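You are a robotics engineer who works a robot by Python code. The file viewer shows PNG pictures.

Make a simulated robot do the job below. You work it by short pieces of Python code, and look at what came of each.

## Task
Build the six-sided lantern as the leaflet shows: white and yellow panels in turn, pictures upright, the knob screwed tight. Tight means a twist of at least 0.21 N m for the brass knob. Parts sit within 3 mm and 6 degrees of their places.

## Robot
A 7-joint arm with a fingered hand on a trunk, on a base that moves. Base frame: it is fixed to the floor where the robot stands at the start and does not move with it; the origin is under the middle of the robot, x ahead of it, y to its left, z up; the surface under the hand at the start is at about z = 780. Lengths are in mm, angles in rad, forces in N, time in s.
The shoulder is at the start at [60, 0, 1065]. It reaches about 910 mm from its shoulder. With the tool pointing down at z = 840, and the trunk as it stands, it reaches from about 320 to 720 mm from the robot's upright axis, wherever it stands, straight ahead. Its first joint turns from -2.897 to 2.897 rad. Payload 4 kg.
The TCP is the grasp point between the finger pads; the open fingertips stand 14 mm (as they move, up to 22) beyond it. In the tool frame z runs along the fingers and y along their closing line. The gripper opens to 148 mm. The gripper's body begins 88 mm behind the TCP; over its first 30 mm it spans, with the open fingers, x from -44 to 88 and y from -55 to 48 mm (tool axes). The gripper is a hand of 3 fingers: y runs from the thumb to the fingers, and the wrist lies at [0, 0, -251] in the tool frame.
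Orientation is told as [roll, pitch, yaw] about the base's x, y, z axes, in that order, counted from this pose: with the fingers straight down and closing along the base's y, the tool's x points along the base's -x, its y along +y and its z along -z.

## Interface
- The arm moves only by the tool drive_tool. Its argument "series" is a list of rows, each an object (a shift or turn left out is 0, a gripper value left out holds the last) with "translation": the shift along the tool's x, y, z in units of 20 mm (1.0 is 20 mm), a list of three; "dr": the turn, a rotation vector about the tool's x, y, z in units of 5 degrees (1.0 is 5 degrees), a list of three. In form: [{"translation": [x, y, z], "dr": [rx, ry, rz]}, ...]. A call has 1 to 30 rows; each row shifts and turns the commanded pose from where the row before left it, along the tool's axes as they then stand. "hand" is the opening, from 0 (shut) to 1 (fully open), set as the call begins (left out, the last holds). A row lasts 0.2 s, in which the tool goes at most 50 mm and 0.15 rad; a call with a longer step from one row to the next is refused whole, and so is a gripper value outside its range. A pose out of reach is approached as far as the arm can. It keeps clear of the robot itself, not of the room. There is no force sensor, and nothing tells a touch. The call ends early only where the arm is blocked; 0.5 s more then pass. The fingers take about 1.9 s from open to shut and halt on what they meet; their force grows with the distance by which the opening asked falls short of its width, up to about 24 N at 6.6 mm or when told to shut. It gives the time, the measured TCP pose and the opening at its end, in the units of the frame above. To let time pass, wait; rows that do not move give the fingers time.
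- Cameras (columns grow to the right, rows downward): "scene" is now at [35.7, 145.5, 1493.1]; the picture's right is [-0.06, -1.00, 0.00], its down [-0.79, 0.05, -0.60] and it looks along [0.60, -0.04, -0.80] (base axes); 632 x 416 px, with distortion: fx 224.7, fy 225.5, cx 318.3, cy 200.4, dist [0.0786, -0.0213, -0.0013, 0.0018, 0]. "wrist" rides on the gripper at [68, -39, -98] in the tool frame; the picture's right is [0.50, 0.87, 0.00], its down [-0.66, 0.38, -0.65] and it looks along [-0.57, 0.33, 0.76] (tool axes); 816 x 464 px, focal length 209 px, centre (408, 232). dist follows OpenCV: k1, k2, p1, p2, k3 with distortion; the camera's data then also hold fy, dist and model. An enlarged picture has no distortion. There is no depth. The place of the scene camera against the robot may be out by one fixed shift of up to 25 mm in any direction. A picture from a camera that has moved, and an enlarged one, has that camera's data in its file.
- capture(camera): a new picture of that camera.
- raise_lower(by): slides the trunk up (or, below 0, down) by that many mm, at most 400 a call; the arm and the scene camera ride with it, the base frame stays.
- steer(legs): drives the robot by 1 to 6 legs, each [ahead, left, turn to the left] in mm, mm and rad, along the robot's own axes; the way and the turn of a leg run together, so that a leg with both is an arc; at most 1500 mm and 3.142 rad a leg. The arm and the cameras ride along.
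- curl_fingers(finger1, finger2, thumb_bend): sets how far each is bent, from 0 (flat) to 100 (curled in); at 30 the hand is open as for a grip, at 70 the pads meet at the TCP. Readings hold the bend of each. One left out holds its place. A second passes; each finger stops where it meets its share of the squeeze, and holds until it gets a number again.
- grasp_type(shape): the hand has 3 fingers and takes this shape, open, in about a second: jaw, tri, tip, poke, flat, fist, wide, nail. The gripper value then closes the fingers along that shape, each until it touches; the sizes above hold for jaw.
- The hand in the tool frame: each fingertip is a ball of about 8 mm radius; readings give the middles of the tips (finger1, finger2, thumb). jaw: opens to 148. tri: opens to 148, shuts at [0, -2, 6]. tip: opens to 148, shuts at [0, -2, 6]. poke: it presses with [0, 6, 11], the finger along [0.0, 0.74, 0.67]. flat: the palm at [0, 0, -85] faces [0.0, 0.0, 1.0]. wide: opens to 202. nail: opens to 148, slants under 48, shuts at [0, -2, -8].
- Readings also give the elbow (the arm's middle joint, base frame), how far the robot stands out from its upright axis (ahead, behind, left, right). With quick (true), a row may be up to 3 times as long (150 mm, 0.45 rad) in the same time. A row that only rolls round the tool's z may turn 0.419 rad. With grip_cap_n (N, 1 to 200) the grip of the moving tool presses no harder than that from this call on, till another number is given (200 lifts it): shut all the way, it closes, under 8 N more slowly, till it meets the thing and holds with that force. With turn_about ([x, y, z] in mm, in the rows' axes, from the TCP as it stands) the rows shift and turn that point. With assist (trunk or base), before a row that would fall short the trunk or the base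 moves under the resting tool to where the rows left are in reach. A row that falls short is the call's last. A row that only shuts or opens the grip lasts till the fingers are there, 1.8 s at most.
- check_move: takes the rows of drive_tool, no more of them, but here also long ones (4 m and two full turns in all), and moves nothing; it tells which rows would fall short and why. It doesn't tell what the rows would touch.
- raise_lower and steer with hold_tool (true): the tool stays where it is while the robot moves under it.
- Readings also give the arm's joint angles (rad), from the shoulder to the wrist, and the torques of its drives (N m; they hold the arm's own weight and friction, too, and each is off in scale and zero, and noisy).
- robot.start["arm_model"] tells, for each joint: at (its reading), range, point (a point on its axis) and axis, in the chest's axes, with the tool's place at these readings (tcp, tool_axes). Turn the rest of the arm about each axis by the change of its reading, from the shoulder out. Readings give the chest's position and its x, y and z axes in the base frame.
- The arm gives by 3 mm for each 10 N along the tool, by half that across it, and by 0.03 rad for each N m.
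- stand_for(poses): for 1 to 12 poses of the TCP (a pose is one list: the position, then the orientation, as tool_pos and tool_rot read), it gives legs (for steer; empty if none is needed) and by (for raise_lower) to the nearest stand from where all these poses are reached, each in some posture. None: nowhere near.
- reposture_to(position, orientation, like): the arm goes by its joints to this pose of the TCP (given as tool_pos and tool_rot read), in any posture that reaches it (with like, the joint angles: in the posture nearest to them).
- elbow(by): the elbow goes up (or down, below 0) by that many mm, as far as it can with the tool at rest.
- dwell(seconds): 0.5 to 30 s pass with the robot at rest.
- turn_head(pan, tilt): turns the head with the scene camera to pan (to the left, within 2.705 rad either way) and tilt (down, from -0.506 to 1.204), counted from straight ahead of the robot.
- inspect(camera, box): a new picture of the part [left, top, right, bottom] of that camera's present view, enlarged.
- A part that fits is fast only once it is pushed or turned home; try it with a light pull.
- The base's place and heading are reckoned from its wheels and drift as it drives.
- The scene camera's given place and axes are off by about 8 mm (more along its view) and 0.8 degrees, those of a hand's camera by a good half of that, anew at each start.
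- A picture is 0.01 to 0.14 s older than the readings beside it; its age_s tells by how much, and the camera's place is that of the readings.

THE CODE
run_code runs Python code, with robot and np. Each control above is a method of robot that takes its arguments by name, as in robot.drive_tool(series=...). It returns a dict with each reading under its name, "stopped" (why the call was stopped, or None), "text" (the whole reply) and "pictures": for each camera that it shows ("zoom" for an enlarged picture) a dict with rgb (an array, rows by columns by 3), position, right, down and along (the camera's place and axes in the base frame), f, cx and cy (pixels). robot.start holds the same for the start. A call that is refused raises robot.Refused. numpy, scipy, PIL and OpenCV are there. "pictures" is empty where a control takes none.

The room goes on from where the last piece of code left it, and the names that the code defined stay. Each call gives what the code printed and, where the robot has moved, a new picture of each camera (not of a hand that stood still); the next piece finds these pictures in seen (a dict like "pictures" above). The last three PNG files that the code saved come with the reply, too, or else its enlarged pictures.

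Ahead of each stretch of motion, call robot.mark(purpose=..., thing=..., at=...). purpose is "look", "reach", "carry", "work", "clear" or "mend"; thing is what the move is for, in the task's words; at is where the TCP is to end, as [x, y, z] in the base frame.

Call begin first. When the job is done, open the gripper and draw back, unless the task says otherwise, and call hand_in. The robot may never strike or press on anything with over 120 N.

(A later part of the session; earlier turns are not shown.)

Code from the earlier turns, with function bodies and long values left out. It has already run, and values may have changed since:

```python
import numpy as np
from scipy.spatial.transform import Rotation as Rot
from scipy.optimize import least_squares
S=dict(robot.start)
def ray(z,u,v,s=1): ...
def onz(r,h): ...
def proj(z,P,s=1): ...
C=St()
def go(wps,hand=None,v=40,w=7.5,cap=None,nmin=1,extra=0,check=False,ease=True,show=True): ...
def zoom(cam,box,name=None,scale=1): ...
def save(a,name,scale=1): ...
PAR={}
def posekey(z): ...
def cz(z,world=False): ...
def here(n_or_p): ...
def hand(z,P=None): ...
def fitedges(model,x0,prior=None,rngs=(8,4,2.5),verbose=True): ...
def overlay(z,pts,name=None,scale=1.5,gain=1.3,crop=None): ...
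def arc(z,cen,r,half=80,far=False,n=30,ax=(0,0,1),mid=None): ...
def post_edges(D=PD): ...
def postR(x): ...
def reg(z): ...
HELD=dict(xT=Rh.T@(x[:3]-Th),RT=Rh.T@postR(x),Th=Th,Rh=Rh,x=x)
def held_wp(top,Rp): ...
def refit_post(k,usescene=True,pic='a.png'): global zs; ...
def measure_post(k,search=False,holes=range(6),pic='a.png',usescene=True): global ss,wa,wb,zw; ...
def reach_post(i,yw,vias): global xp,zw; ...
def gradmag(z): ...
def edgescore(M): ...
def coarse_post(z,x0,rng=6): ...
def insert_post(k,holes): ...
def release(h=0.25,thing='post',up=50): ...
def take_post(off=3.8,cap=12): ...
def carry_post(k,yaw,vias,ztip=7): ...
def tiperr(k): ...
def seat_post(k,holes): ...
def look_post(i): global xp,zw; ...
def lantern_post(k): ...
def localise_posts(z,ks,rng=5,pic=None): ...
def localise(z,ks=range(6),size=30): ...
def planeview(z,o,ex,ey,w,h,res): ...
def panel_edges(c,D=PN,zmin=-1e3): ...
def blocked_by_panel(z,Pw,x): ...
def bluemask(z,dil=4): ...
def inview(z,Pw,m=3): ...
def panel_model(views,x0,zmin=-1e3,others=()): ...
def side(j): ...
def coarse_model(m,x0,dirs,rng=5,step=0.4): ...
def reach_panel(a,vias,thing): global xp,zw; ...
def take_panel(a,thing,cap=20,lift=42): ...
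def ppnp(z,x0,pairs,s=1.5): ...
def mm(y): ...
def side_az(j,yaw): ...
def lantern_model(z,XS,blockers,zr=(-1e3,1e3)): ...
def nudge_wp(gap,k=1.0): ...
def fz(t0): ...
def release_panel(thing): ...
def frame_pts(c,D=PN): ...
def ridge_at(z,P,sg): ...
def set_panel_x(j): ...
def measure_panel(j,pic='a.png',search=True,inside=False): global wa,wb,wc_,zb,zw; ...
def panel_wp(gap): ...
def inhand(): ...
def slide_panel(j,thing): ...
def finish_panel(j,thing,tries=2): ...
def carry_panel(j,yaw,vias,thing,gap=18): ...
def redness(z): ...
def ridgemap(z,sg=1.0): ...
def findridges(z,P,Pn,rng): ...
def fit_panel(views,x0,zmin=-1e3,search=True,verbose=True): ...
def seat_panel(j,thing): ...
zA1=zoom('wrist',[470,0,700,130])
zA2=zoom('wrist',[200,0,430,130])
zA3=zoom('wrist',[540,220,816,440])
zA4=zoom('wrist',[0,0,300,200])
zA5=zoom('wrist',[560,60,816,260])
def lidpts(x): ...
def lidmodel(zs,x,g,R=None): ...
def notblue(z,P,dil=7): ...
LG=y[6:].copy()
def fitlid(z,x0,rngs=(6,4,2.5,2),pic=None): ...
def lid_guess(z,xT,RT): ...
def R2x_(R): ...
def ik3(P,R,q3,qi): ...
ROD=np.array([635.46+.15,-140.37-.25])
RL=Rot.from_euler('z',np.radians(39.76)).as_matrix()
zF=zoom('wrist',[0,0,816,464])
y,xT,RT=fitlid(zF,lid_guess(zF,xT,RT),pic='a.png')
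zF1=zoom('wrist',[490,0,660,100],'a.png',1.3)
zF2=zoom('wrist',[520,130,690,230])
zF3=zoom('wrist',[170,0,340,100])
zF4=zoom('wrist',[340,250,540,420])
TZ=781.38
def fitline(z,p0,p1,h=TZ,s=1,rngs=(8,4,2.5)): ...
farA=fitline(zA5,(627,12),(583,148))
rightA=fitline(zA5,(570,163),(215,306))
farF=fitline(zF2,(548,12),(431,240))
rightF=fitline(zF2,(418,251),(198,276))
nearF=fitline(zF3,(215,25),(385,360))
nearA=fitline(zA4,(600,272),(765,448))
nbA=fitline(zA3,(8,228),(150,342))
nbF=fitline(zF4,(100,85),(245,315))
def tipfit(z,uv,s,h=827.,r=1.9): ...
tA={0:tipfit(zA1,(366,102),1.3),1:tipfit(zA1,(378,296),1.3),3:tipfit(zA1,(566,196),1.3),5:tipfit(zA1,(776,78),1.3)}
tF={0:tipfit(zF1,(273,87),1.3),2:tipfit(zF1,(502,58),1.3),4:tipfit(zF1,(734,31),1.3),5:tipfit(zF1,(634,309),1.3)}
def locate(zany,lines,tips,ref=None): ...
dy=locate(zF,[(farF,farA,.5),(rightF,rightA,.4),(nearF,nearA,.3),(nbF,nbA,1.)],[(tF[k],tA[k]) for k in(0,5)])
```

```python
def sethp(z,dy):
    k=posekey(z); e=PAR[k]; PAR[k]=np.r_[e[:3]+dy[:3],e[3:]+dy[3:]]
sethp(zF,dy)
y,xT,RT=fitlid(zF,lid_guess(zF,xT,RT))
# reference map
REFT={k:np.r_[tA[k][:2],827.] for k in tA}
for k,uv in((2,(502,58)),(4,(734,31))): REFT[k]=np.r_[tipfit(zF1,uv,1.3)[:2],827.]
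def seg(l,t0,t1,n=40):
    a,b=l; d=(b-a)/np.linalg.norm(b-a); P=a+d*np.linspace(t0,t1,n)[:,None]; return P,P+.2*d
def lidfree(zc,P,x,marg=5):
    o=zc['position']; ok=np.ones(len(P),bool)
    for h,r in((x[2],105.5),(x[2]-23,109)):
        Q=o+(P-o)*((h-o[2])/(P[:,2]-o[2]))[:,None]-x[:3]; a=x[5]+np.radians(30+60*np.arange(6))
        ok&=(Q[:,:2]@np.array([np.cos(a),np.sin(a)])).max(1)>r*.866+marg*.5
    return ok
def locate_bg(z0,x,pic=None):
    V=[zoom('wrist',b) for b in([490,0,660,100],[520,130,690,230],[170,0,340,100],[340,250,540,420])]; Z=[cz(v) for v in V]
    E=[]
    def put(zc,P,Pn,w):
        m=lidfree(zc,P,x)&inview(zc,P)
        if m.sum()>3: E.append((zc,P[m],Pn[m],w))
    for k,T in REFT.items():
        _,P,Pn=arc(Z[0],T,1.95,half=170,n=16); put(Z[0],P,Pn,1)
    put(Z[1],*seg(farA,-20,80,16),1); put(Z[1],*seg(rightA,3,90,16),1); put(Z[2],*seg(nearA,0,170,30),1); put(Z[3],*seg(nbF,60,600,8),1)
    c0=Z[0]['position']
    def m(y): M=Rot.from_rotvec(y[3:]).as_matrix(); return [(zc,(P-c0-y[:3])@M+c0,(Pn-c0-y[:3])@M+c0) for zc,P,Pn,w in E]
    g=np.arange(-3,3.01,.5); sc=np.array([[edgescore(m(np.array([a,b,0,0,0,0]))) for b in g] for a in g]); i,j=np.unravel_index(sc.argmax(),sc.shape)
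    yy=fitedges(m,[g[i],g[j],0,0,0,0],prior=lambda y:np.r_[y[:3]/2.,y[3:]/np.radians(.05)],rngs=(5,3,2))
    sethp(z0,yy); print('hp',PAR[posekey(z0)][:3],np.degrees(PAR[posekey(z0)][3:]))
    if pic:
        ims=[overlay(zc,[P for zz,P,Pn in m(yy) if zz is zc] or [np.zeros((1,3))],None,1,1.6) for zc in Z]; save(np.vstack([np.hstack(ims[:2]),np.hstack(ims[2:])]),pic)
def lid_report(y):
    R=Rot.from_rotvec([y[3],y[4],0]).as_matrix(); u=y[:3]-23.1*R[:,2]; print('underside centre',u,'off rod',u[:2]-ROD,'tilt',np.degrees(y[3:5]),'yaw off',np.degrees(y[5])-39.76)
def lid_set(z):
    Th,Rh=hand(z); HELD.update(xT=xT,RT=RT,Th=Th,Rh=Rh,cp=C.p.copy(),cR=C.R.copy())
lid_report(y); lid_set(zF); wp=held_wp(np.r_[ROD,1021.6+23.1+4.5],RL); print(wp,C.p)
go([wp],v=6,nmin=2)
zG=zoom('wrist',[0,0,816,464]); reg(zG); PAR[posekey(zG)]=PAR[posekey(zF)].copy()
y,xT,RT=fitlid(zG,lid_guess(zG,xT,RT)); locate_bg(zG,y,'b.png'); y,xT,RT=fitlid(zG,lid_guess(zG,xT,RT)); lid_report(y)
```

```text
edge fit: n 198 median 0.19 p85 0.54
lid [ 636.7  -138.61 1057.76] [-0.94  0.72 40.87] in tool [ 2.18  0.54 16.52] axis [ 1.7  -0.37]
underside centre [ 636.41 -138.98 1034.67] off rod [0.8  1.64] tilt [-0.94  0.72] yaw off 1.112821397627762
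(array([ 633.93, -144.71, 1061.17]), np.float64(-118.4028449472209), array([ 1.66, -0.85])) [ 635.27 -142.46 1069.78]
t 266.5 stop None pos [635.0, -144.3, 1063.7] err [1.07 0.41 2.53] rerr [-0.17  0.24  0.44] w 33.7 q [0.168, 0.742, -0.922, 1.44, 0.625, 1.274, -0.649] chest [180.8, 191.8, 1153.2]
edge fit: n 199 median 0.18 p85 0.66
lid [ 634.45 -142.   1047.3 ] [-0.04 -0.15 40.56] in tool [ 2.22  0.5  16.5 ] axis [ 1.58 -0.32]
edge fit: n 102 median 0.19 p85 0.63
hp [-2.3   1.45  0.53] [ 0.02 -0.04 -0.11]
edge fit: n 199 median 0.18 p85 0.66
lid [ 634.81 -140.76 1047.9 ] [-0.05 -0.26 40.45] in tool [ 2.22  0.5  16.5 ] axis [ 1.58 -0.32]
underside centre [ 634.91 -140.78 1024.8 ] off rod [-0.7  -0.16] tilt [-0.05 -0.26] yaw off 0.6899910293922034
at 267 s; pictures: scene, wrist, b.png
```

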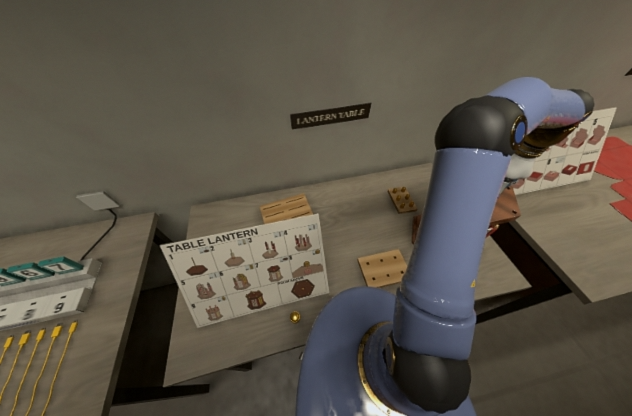

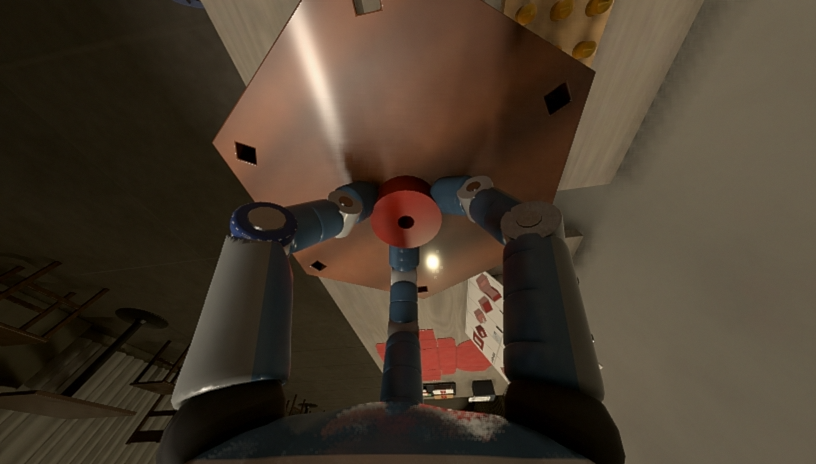

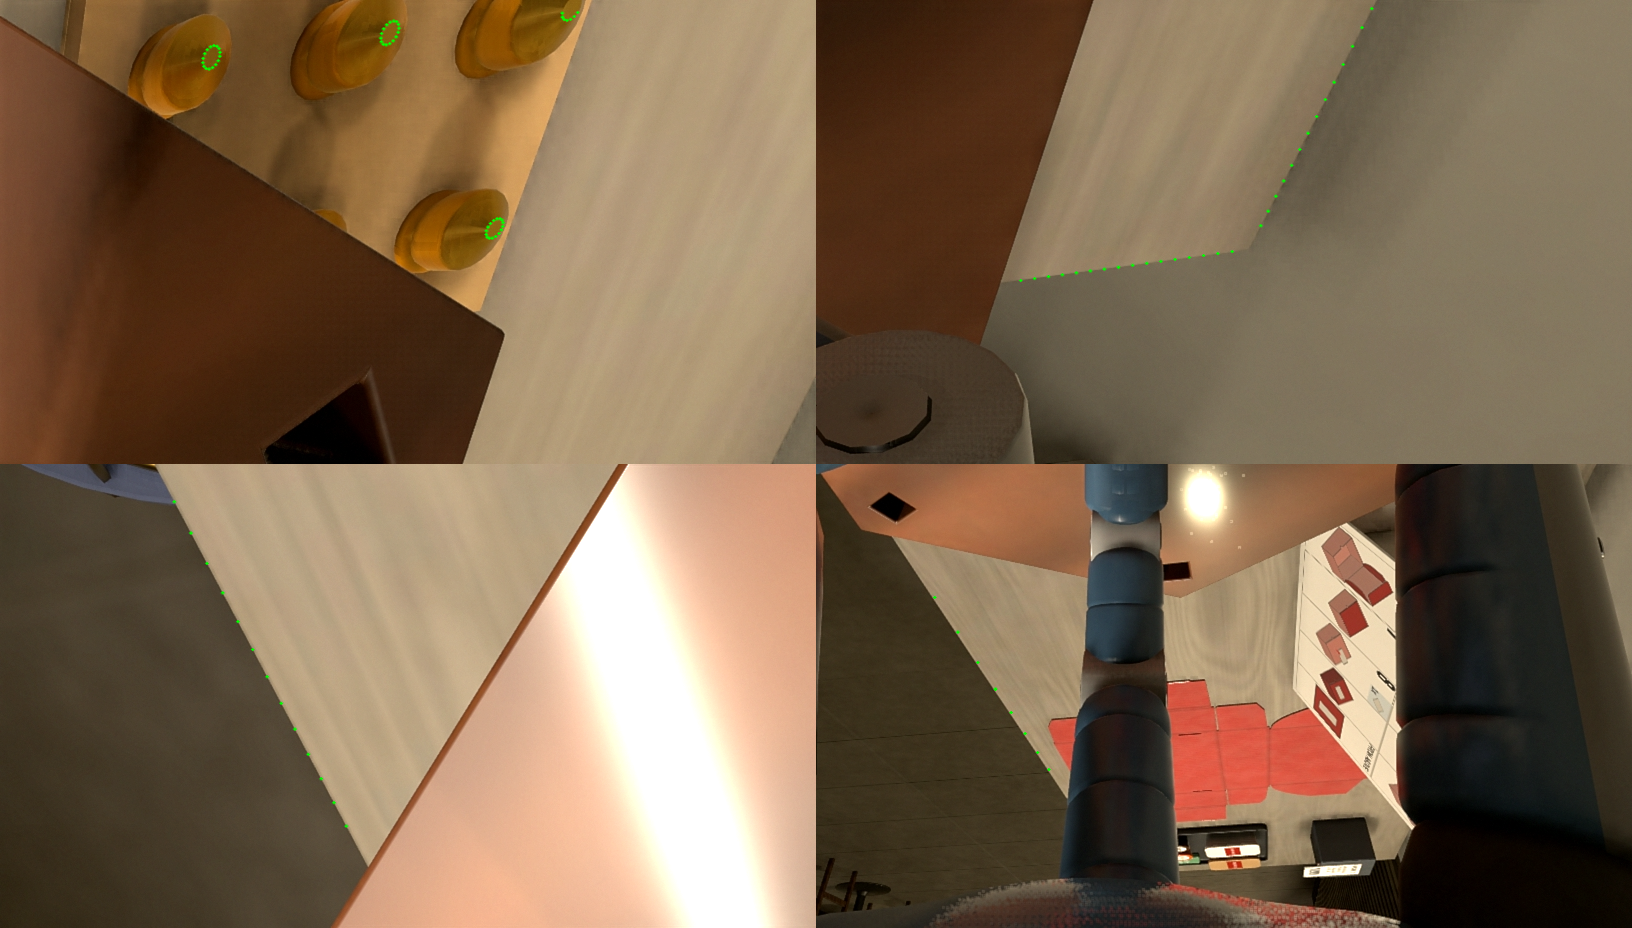

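```python
t0=np.array(S['joint torques']); lid_set(zG); wp=held_wp(np.r_[ROD,1021.6+23.1-5],RL); print(wp,C.p)
go([wp],v=4,nmin=2); print('fz',fz(t0))
zH=zoom('wrist',[0,0,816,464]); reg(zH); PAR[posekey(zH)]=PAR[posekey(zG)].copy()
y,xT,RT=fitlid(zH,lid_guess(zH,xT,RT)); locate_bg(zH,y); y,xT,RT=fitlid(zH,lid_guess(zH,xT,RT)); lid_report(y)
```

```text
(array([ 634.78, -144.56, 1052.97]), np.float64(-119.09695086796648), array([ 1.71, -0.61])) [ 633.93 -144.71 1061.17]
t 267.4 stop None pos [634.6, -143.3, 1054.6] err [-0.18  1.26  1.63] rerr [-0.15  0.47 -0.01] w 33.7 q [0.168, 0.759, -0.916, 1.443, 0.63, 1.265, -0.634] chest [180.9, 191.9, 1153.2]
fz 0.5823487177440236
edge fit: n 198 median 0.18 p85 0.74
lid [ 635.11 -139.61 1039.29] [ 0.34  0.33 39.39] in tool [ 2.24  0.47 16.62] axis [ 1.33 -0.16]
edge fit: n 83 median 0.16 p85 0.61
hp [-2.47  0.86  0.24] [ 0.02 -0.01 -0.07]
edge fit: n 198 median 0.18 p85 0.74
lid [ 634.93 -140.19 1038.99] [ 0.34  0.36 39.42] in tool [ 2.24  0.47 16.62] axis [ 1.33 -0.16]
underside centre [ 634.79 -140.05 1015.9 ] off rod [-0.82  0.57] tilt [0.34 0.36] yaw off -0.33613851686776286
at 267 s; pictures: scene, wrist, 509_zoom.png, 510_zoom.png, 511_zoom.png
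```

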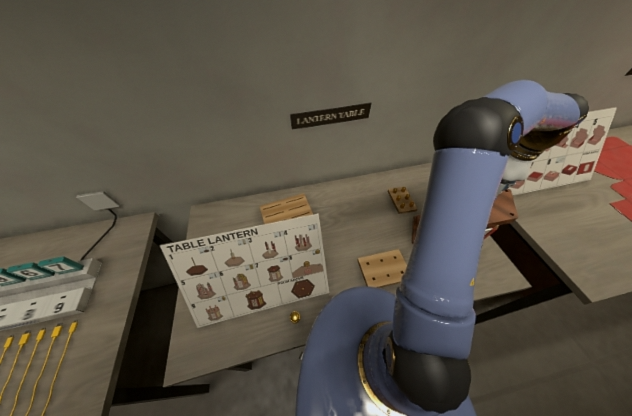

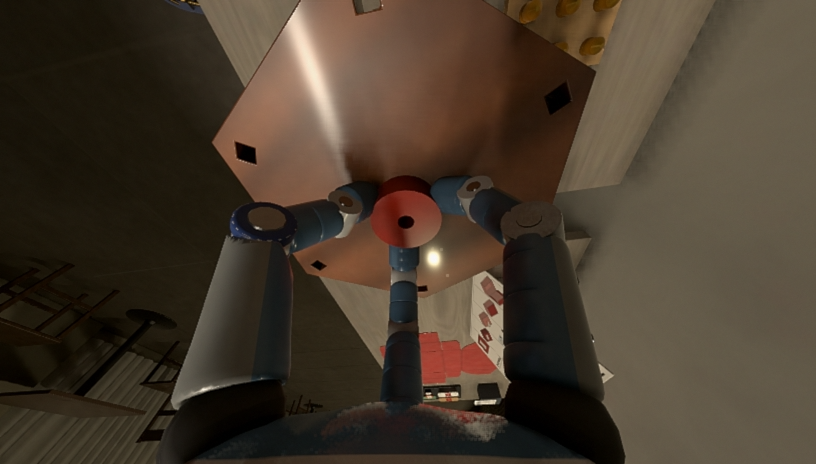

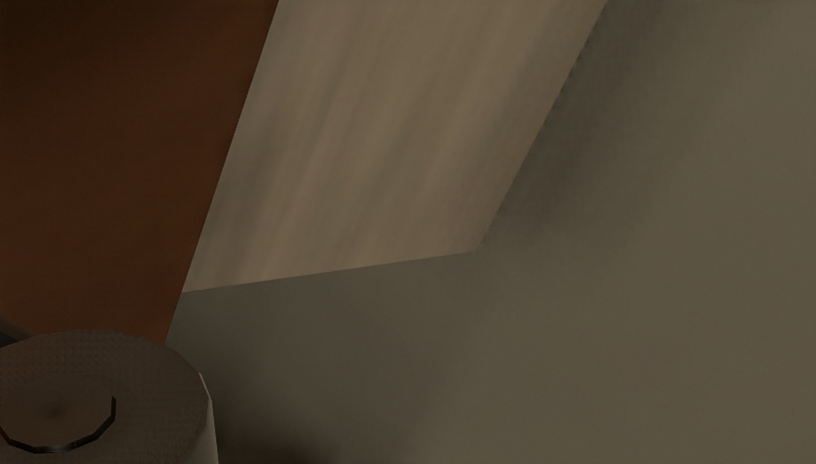

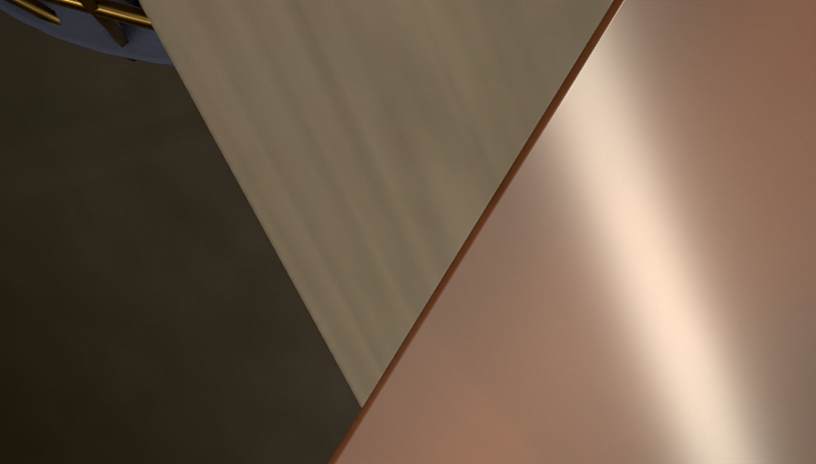

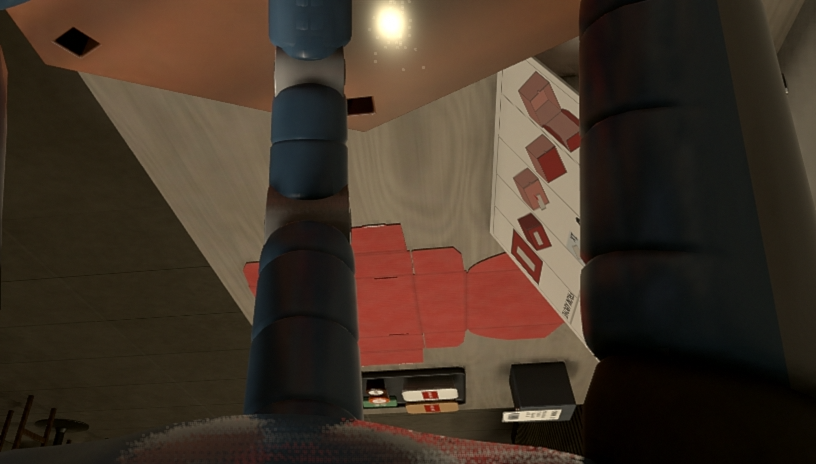

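```python
lid_set(zH); wp=held_wp(np.r_[ROD+[-.2,.1],977.7+23.1+3.5],RL); wp=(wp[0],wp[1],C.tilt+(wp[2]-C.tilt)*.7); print(wp,C.p)
go([wp],v=10,nmin=2); print('fz',fz(t0))
zI=zoom('wrist',[0,0,816,464]); reg(zI); PAR[posekey(zI)]=PAR[posekey(zH)].copy()
y,xT,RT=fitlid(zI,lid_guess(zI,xT,RT)); locate_bg(zI,y); y,xT,RT=fitlid(zI,lid_guess(zI,xT,RT)); lid_report(y)
z1=zoom('wrist',[310,0,430,68]); z2=zoom('wrist',[346,185,466,253]); save(np.vstack([z1['rgb'],z2['rgb']]),'a.png')
zs=zoom('scene',[455,170,545,245],'b.png',1.4)
```

```text
(array([ 635.17, -144.81, 1018.28]), np.float64(-118.75365640051763), array([ 1.47, -0.86])) [ 634.78 -144.56 1052.97]
t 268.9 stop None pos [635.0, -143.3, 1024.2] err [-0.17  1.51  5.92] rerr [-0.01  0.32  0.1 ] w 34.9 q [0.169, 0.799, -0.902, 1.492, 0.677, 1.192, -0.677] chest [182.0, 192.2, 1154.1]
fz 6.679252448997037
edge fit: n 197 median 0.18 p85 0.62
lid [ 634.22 -139.65 1008.38] [ 0.78 -0.45 39.42] in tool [ 2.47 -0.01 15.89] axis [ 0.68 -0.2 ]
edge fit: n 85 median 0.23 p85 0.7
hp [-2.    0.72  0.28] [ 0.03  0.01 -0.04]
edge fit: n 195 median 0.16 p85 0.62
lid [ 634.71 -139.8  1008.38] [ 0.78 -0.45 39.46] in tool [ 2.45  0.01 15.91] axis [ 0.68 -0.22]
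underside centre [ 634.89 -139.48  985.28] off rod [-0.72  1.14] tilt [ 0.78 -0.45] yaw off -0.30484169134960126
at 269 s; pictures: scene, wrist, a.png, b.png
```

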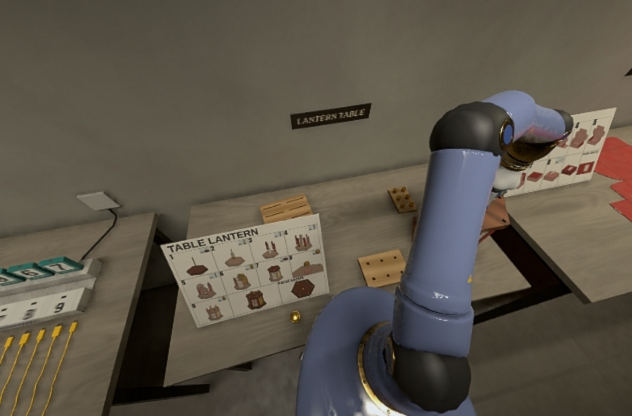

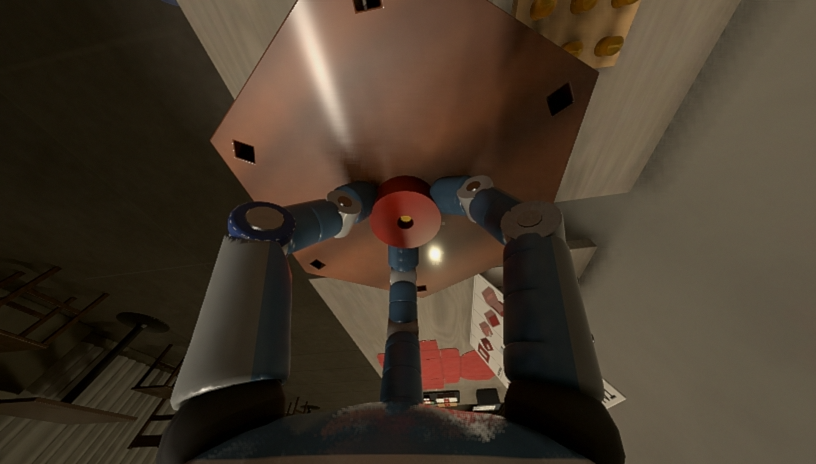

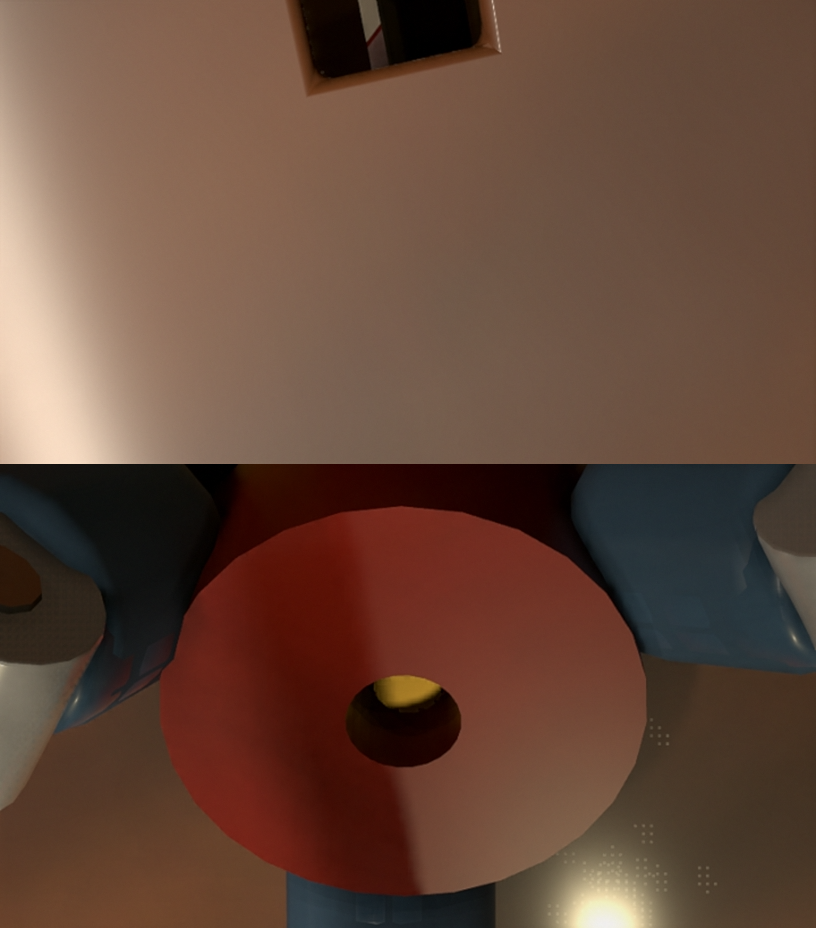

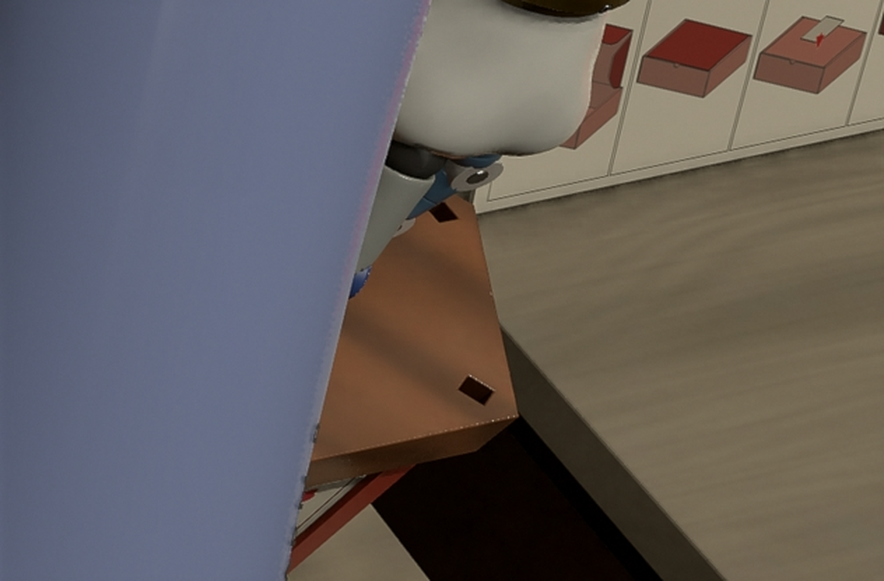

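```python
go([(C.p+[0.7,-0.7,0.8],C.yaw+0.15,C.tilt+[-0.6,0.4])],v=1,nmin=2); print('fz',fz(t0))
def lidnow(prev,bg=True):
    global y,xT,RT
    z=zoom('wrist',[0,0,816,464]); reg(z); PAR[posekey(z)]=PAR[posekey(prev)].copy()
    y,xT,RT=fitlid(z,lid_guess(z,xT,RT))
    if bg: locate_bg(z,y); y,xT,RT=fitlid(z,lid_guess(z,xT,RT))
    lid_report(y); return z
zJ=lidnow(zI)
z1=zoom('wrist',[310,0,430,68]); z2=zoom('wrist',[346,185,466,253]); save(np.vstack([z1['rgb'],z2['rgb']]),'a.png')
```

```text
t 269.8 stop None pos [635.3, -143.3, 1024.3] err [-0.57  2.21  5.22] rerr [-0.03  0.33  0.06] w 34.8 q [0.161, 0.801, -0.908, 1.491, 0.67, 1.189, -0.668] chest [181.7, 192.3, 1154.0]
fz 6.826524291447736
edge fit: n 197 median 0.15 p85 0.63
lid [ 635.39 -140.02 1008.96] [ 0.46 -0.   39.71] in tool [ 2.53 -0.15 15.94] axis [ 0.44 -0.08]
edge fit: n 80 median 0.2 p85 0.6
hp [-2.29  1.01 -0.2 ] [ 0.04  0.01 -0.17]
edge fit: n 197 median 0.15 p85 0.63
lid [ 634.94 -139.73 1008.48] [ 0.46 -0.   39.58] in tool [ 2.53 -0.15 15.94] axis [ 0.44 -0.08]
underside centre [ 634.94 -139.54  985.38] off rod [-0.67  1.08] tilt [ 0.46 -0.  ] yaw off -0.176457536231176
at 270 s; pictures: scene, wrist, a.png
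```

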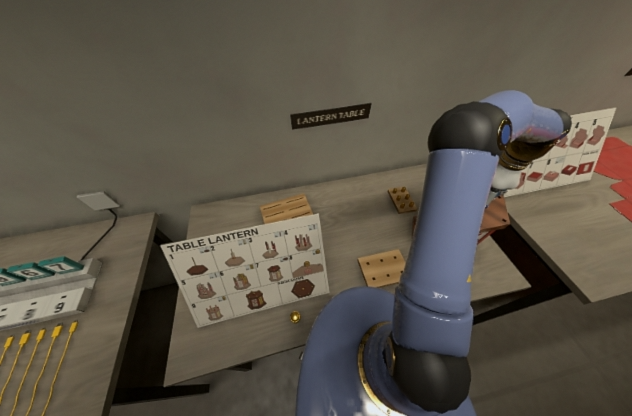

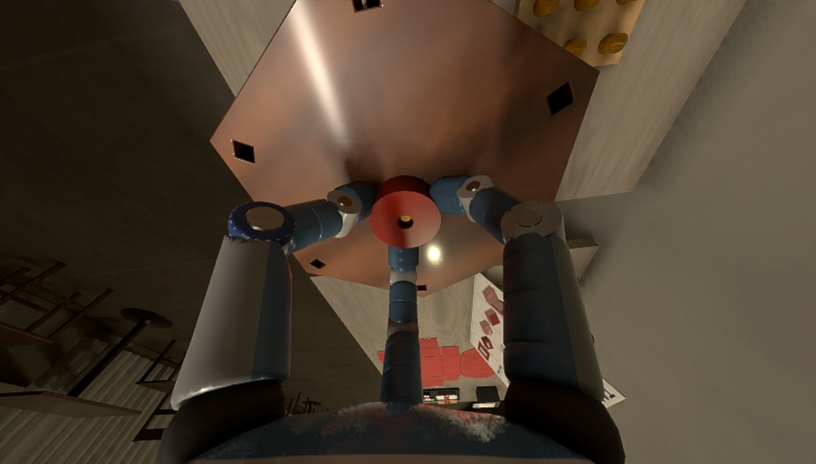

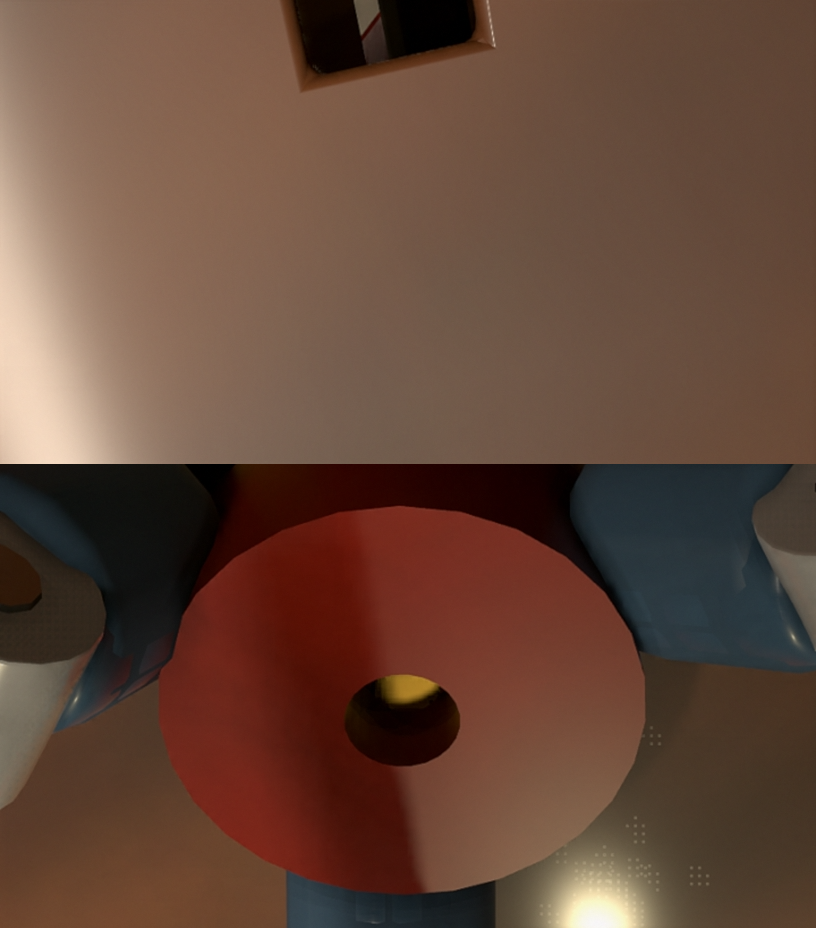

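```python
robot.mark(purpose='mend',thing='lid',at=[635.9,-145.5,1023.6])
go([(C.p+[0,0,4.5],C.yaw,C.tilt)],v=3,nmin=2); print('fz',fz(t0))
zK=lidnow(zJ)
z1=zoom('wrist',[310,0,430,68]); z2=zoom('wrist',[372,203,440,241]); save(np.vstack([z1['rgb'],np.clip(z2['rgb']*2.,0,255).astype(np.uint8)]),'a.png')
```

```text
t 270.7 stop None pos [635.7, -144.3, 1024.9] err [-0.17  1.21  1.32] rerr [0.02 0.43 0.12] w 34.8 q [0.159, 0.799, -0.909, 1.485, 0.665, 1.196, -0.663] chest [182.3, 192.0, 1154.0]
fz -2.7247915101784717
edge fit: n 193 median 0.16 p85 0.59
lid [ 635.19 -140.77 1009.01] [ 0.18  0.28 39.7 ] in tool [ 2.46 -0.2  16.45] axis [ 0.84 -0.1 ]
edge fit: n 83 median 0.23 p85 0.61
hp [-2.    1.93  0.75] [ 0.04  0.02 -0.17]
edge fit: n 194 median 0.15 p85 0.58
lid [ 635.47 -139.84 1009.95] [ 0.19  0.29 39.7 ] in tool [ 2.46 -0.2  16.45] axis [ 0.84 -0.1 ]
underside centre [ 635.36 -139.77  986.85] off rod [-0.25  0.85] tilt [0.19 0.29] yaw off -0.0609876616400058
at 271 s; pictures: scene, wrist, a.png
```

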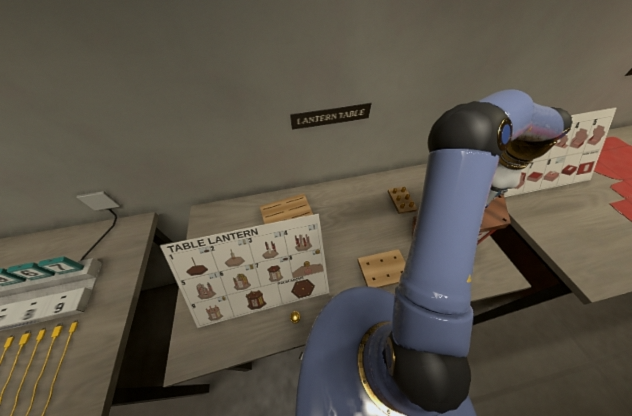

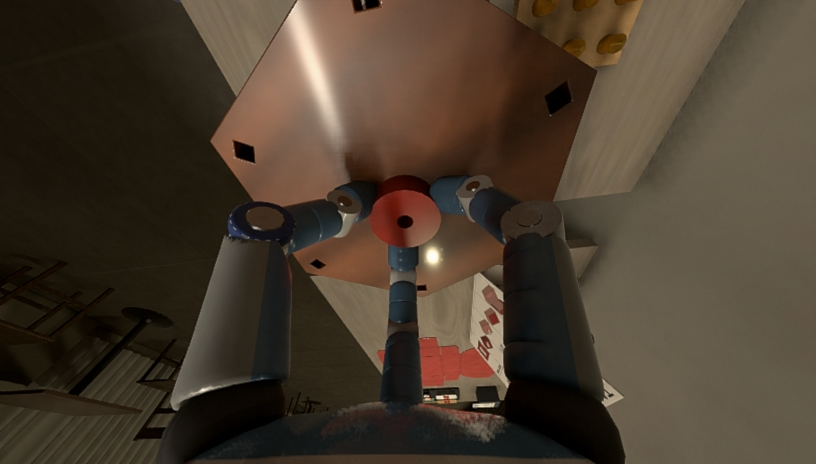

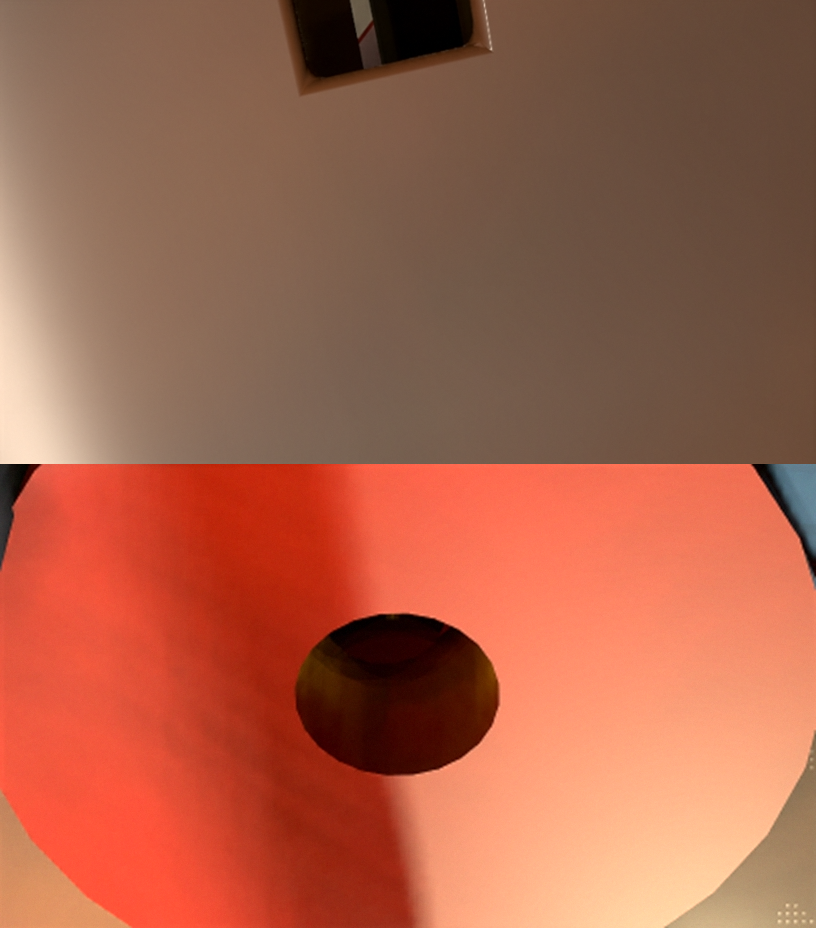

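```python
robot.mark(purpose='carry',thing='lid',at=[635.9,-145.5,1000.])
go([(C.p+[-0.1,0,-5.5],C.yaw,C.tilt+[-0.1,-0.15])],v=2.5,nmin=2); print('fz',fz(t0))
zK2=lidnow(zK)
z1=zoom('wrist',[310,0,430,68]); z2=zoom('wrist',[372,203,440,241]); save(np.vstack([z1['rgb'],np.clip(z2['rgb']*2.,0,255).astype(np.uint8)]),'a.png')
```

```text
t 271.8 stop None pos [636.0, -143.2, 1023.8] err [0.23 2.31 5.72] rerr [0.12 0.45 0.12] w 35.0 q [0.162, 0.801, -0.904, 1.489, 0.667, 1.189, -0.667] chest [181.9, 192.3, 1154.1]
fz 5.47170523548406
edge fit: n 195 median 0.17 p85 0.57
lid [ 635.84 -138.33 1008.59] [ 0.4   0.16 39.72] in tool [ 2.54 -0.14 16.01] axis [0.62 0.06]
edge fit: n 76 median 0.22 p85 0.76
hp [-2.3   0.41  0.54] [ 0.05  0.04 -0.16]
edge fit: n 196 median 0.17 p85 0.58
lid [ 635.49 -139.84 1008.37] [ 0.4   0.2  39.72] in tool [ 2.54 -0.14 16.01] axis [0.62 0.07]
underside centre [ 635.41 -139.68  985.27] off rod [-0.2   0.94] tilt [0.4 0.2] yaw off -0.040528019773205415
at 272 s; pictures: scene, wrist, a.png
```

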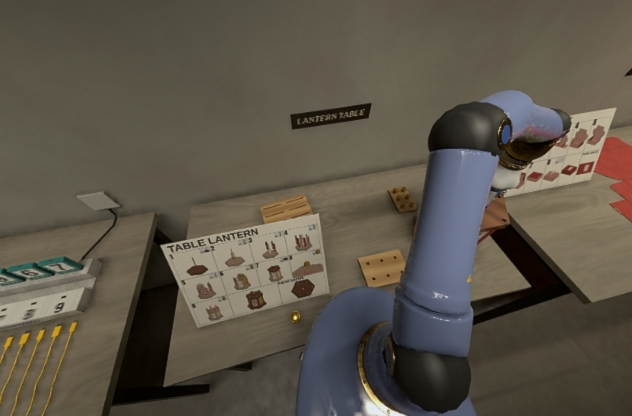

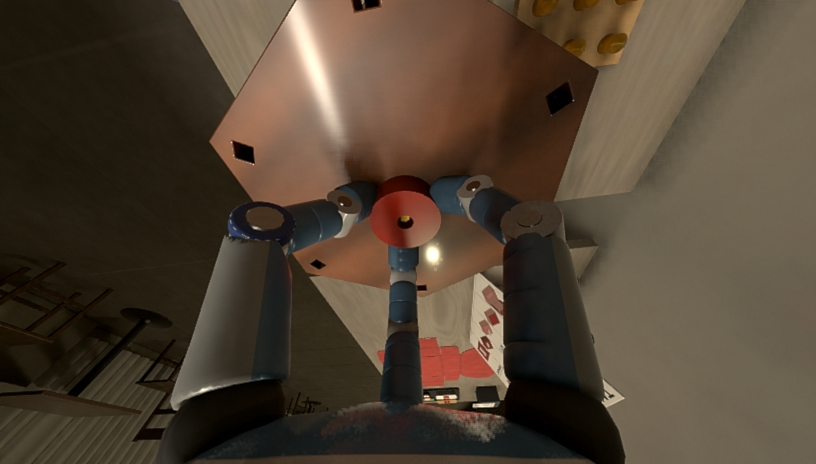

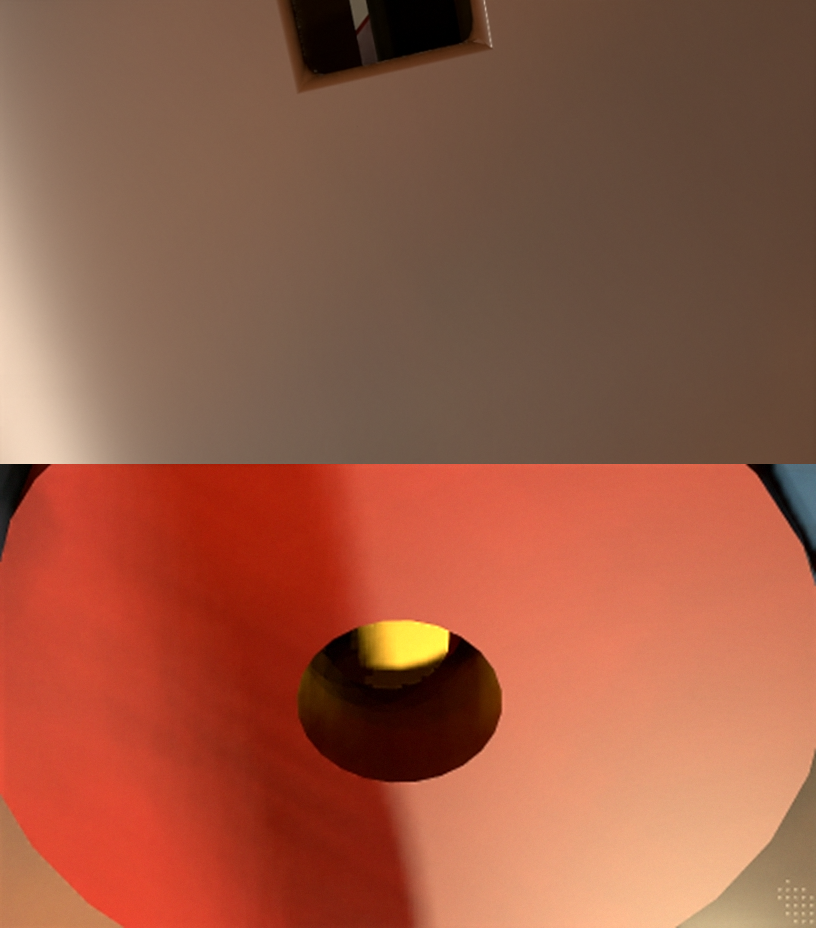

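```python
robot.mark(purpose='work',thing='lid',at=[635.8,-145.5,1000.])
go([(C.p+[0,0.3,-4],C.yaw,C.tilt)],v=2,nmin=2); print('fz',fz(t0))
zK3=lidnow(zK2)
z1=zoom('wrist',[310,0,430,68]); z2=zoom('wrist',[372,203,440,241]); save(np.vstack([z1['rgb'],np.clip(z2['rgb']*2.,0,255).astype(np.uint8)]),'a.png')
zs=zoom('scene',[460,190,530,250]); 
Pm=np.vstack([post_edges()[0]@postR(lantern_post(k)).T+lantern_post(k)[:3] for k in (3,)])
overlay(cz(zs),[Pm,lidmodel([(None,slice(None))],y,LG)[0][1]],'b.png',1.6,1.6)
```

```text
t 272.9 stop None pos [635.8, -143.1, 1023.4] err [0.03 2.11 9.32] rerr [0.19 0.34 0.12] w 35.0 q [0.164, 0.801, -0.902, 1.489, 0.668, 1.187, -0.668] chest [181.5, 192.7, 1154.1]
fz 16.937005909488143
edge fit: n 197 median 0.18 p85 0.61
lid [ 635.37 -139.85 1008.04] [ 0.57  0.24 39.58] in tool [ 2.53  0.02 15.68] axis [0.54 0.25]
edge fit: n 81 median 0.21 p85 0.69
hp [-2.29  0.43  0.8 ] [ 0.04 -0.   -0.17]
edge fit: n 197 median 0.18 p85 0.61
lid [ 635.46 -139.85 1008.31] [ 0.57  0.18 39.57] in tool [ 2.53  0.01 15.68] axis [0.54 0.24]
underside centre [ 635.38 -139.62  985.22] off rod [-0.23  1.  ] tilt [0.57 0.18] yaw off -0.18782598453125843
at 273 s; pictures: scene, wrist, a.png, b.png
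```

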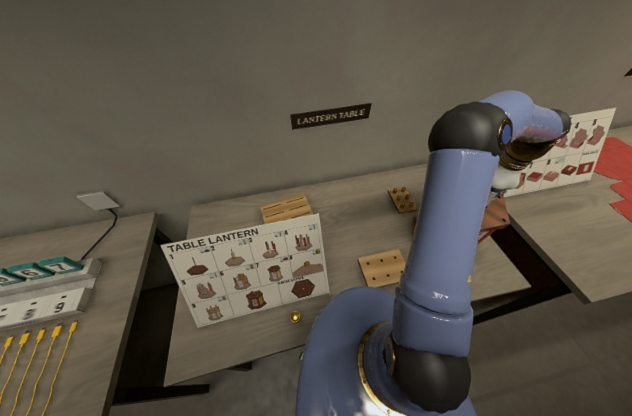

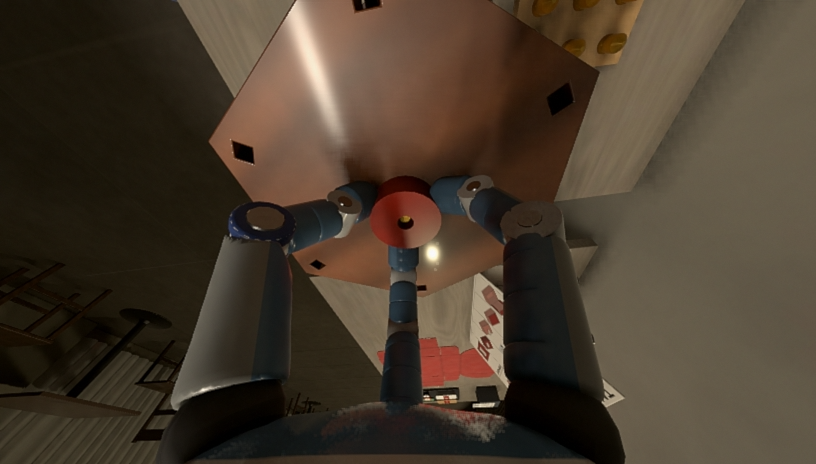

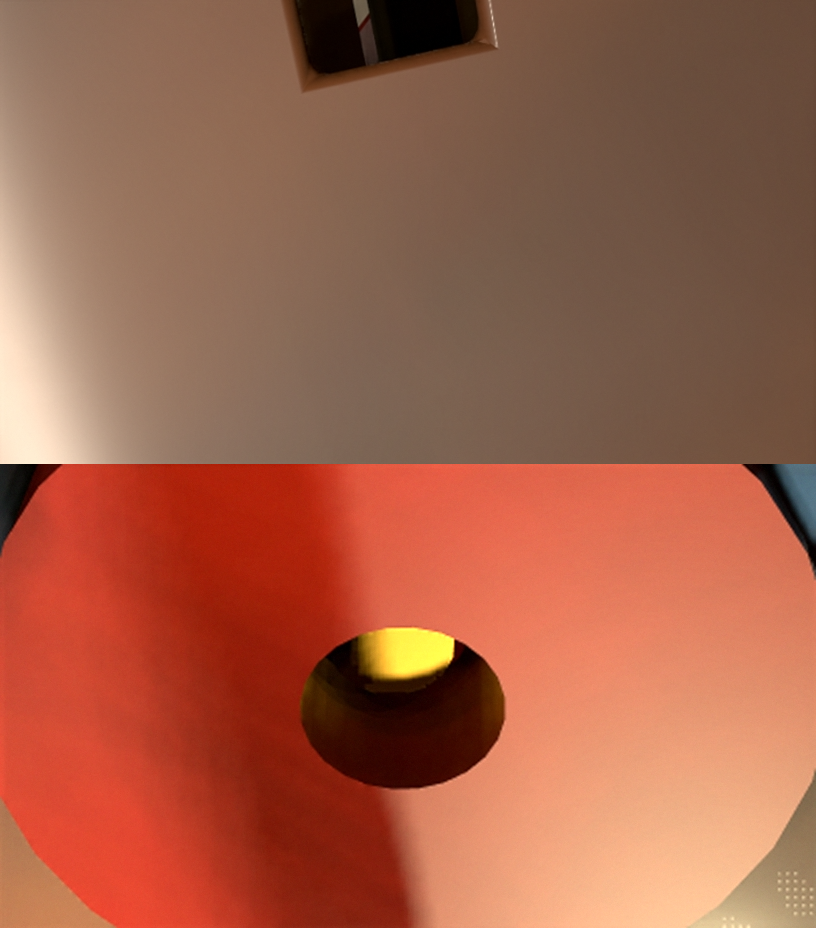

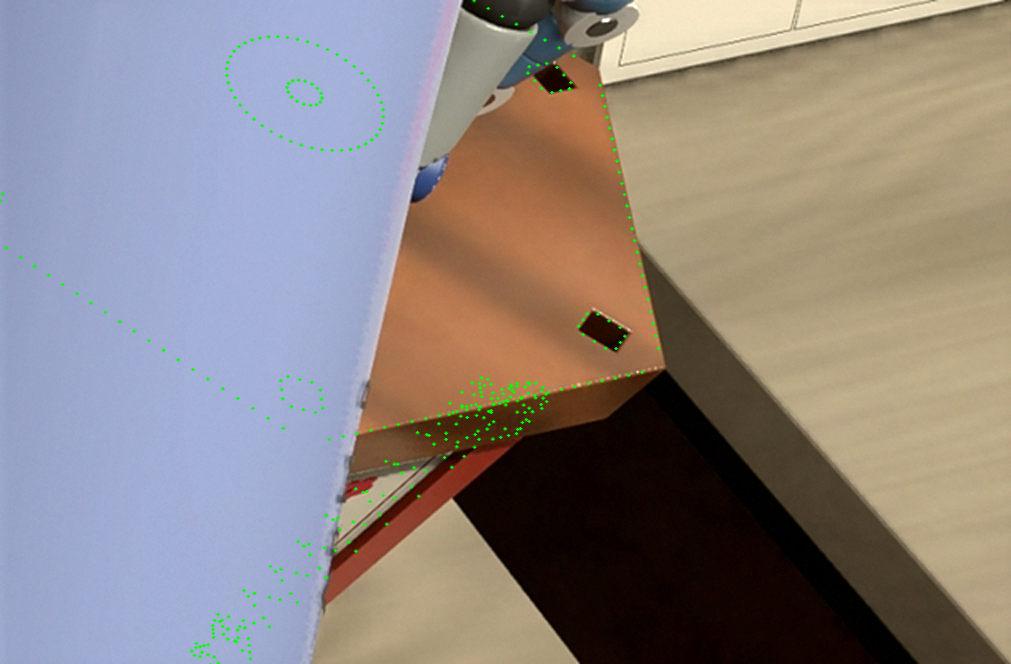

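```python
robot.mark(purpose='mend',thing='lid',at=[635.8,-146.5,1019.])
p0=C.p.copy()
go([(p0+[0,-0.6,7.5],C.yaw,C.tilt+[-0.1,0]),(p0+[0,-1.5,7.5],C.yaw,C.tilt+[-0.2,0]),(p0+[0,-1.5,4.5],C.yaw,C.tilt+[-0.2,0])],v=2.5,nmin=2); print('fz',fz(t0))
zK4=lidnow(zK3)
z1=zoom('wrist',[310,0,430,68]); z2=zoom('wrist',[372,203,440,241]); save(np.vstack([z1['rgb'],np.clip(z2['rgb']*2.,0,255).astype(np.uint8)]),'a.png')
```

```text
t 274.8 stop None pos [635.5, -143.7, 1021.7] err [-0.27  3.01  3.12] rerr [0.16 0.27 0.06] w 35.0 q [0.162, 0.796, -0.901, 1.499, 0.667, 1.175, -0.67] chest [182.2, 192.4, 1154.0]
fz 1.4218110085411764
edge fit: n 196 median 0.17 p85 0.67
lid [ 634.82 -140.32 1006.22] [ 0.82  0.13 39.02] in tool [ 2.57 -0.08 16.37] axis [0.24 0.5 ]
edge fit: n 81 median 0.22 p85 0.59
hp [-2.35  0.86  0.93] [ 0.05 -0.   -0.1 ]
edge fit: n 193 median 0.16 p85 0.64
lid [ 634.85 -139.85 1006.34] [ 0.83  0.14 39.08] in tool [ 2.58 -0.07 16.37] axis [0.24 0.51]
underside centre [ 634.79 -139.52  983.24] off rod [-0.82  1.1 ] tilt [0.83 0.14] yaw off -0.6793586029031928
at 275 s; pictures: scene, wrist, a.png
```

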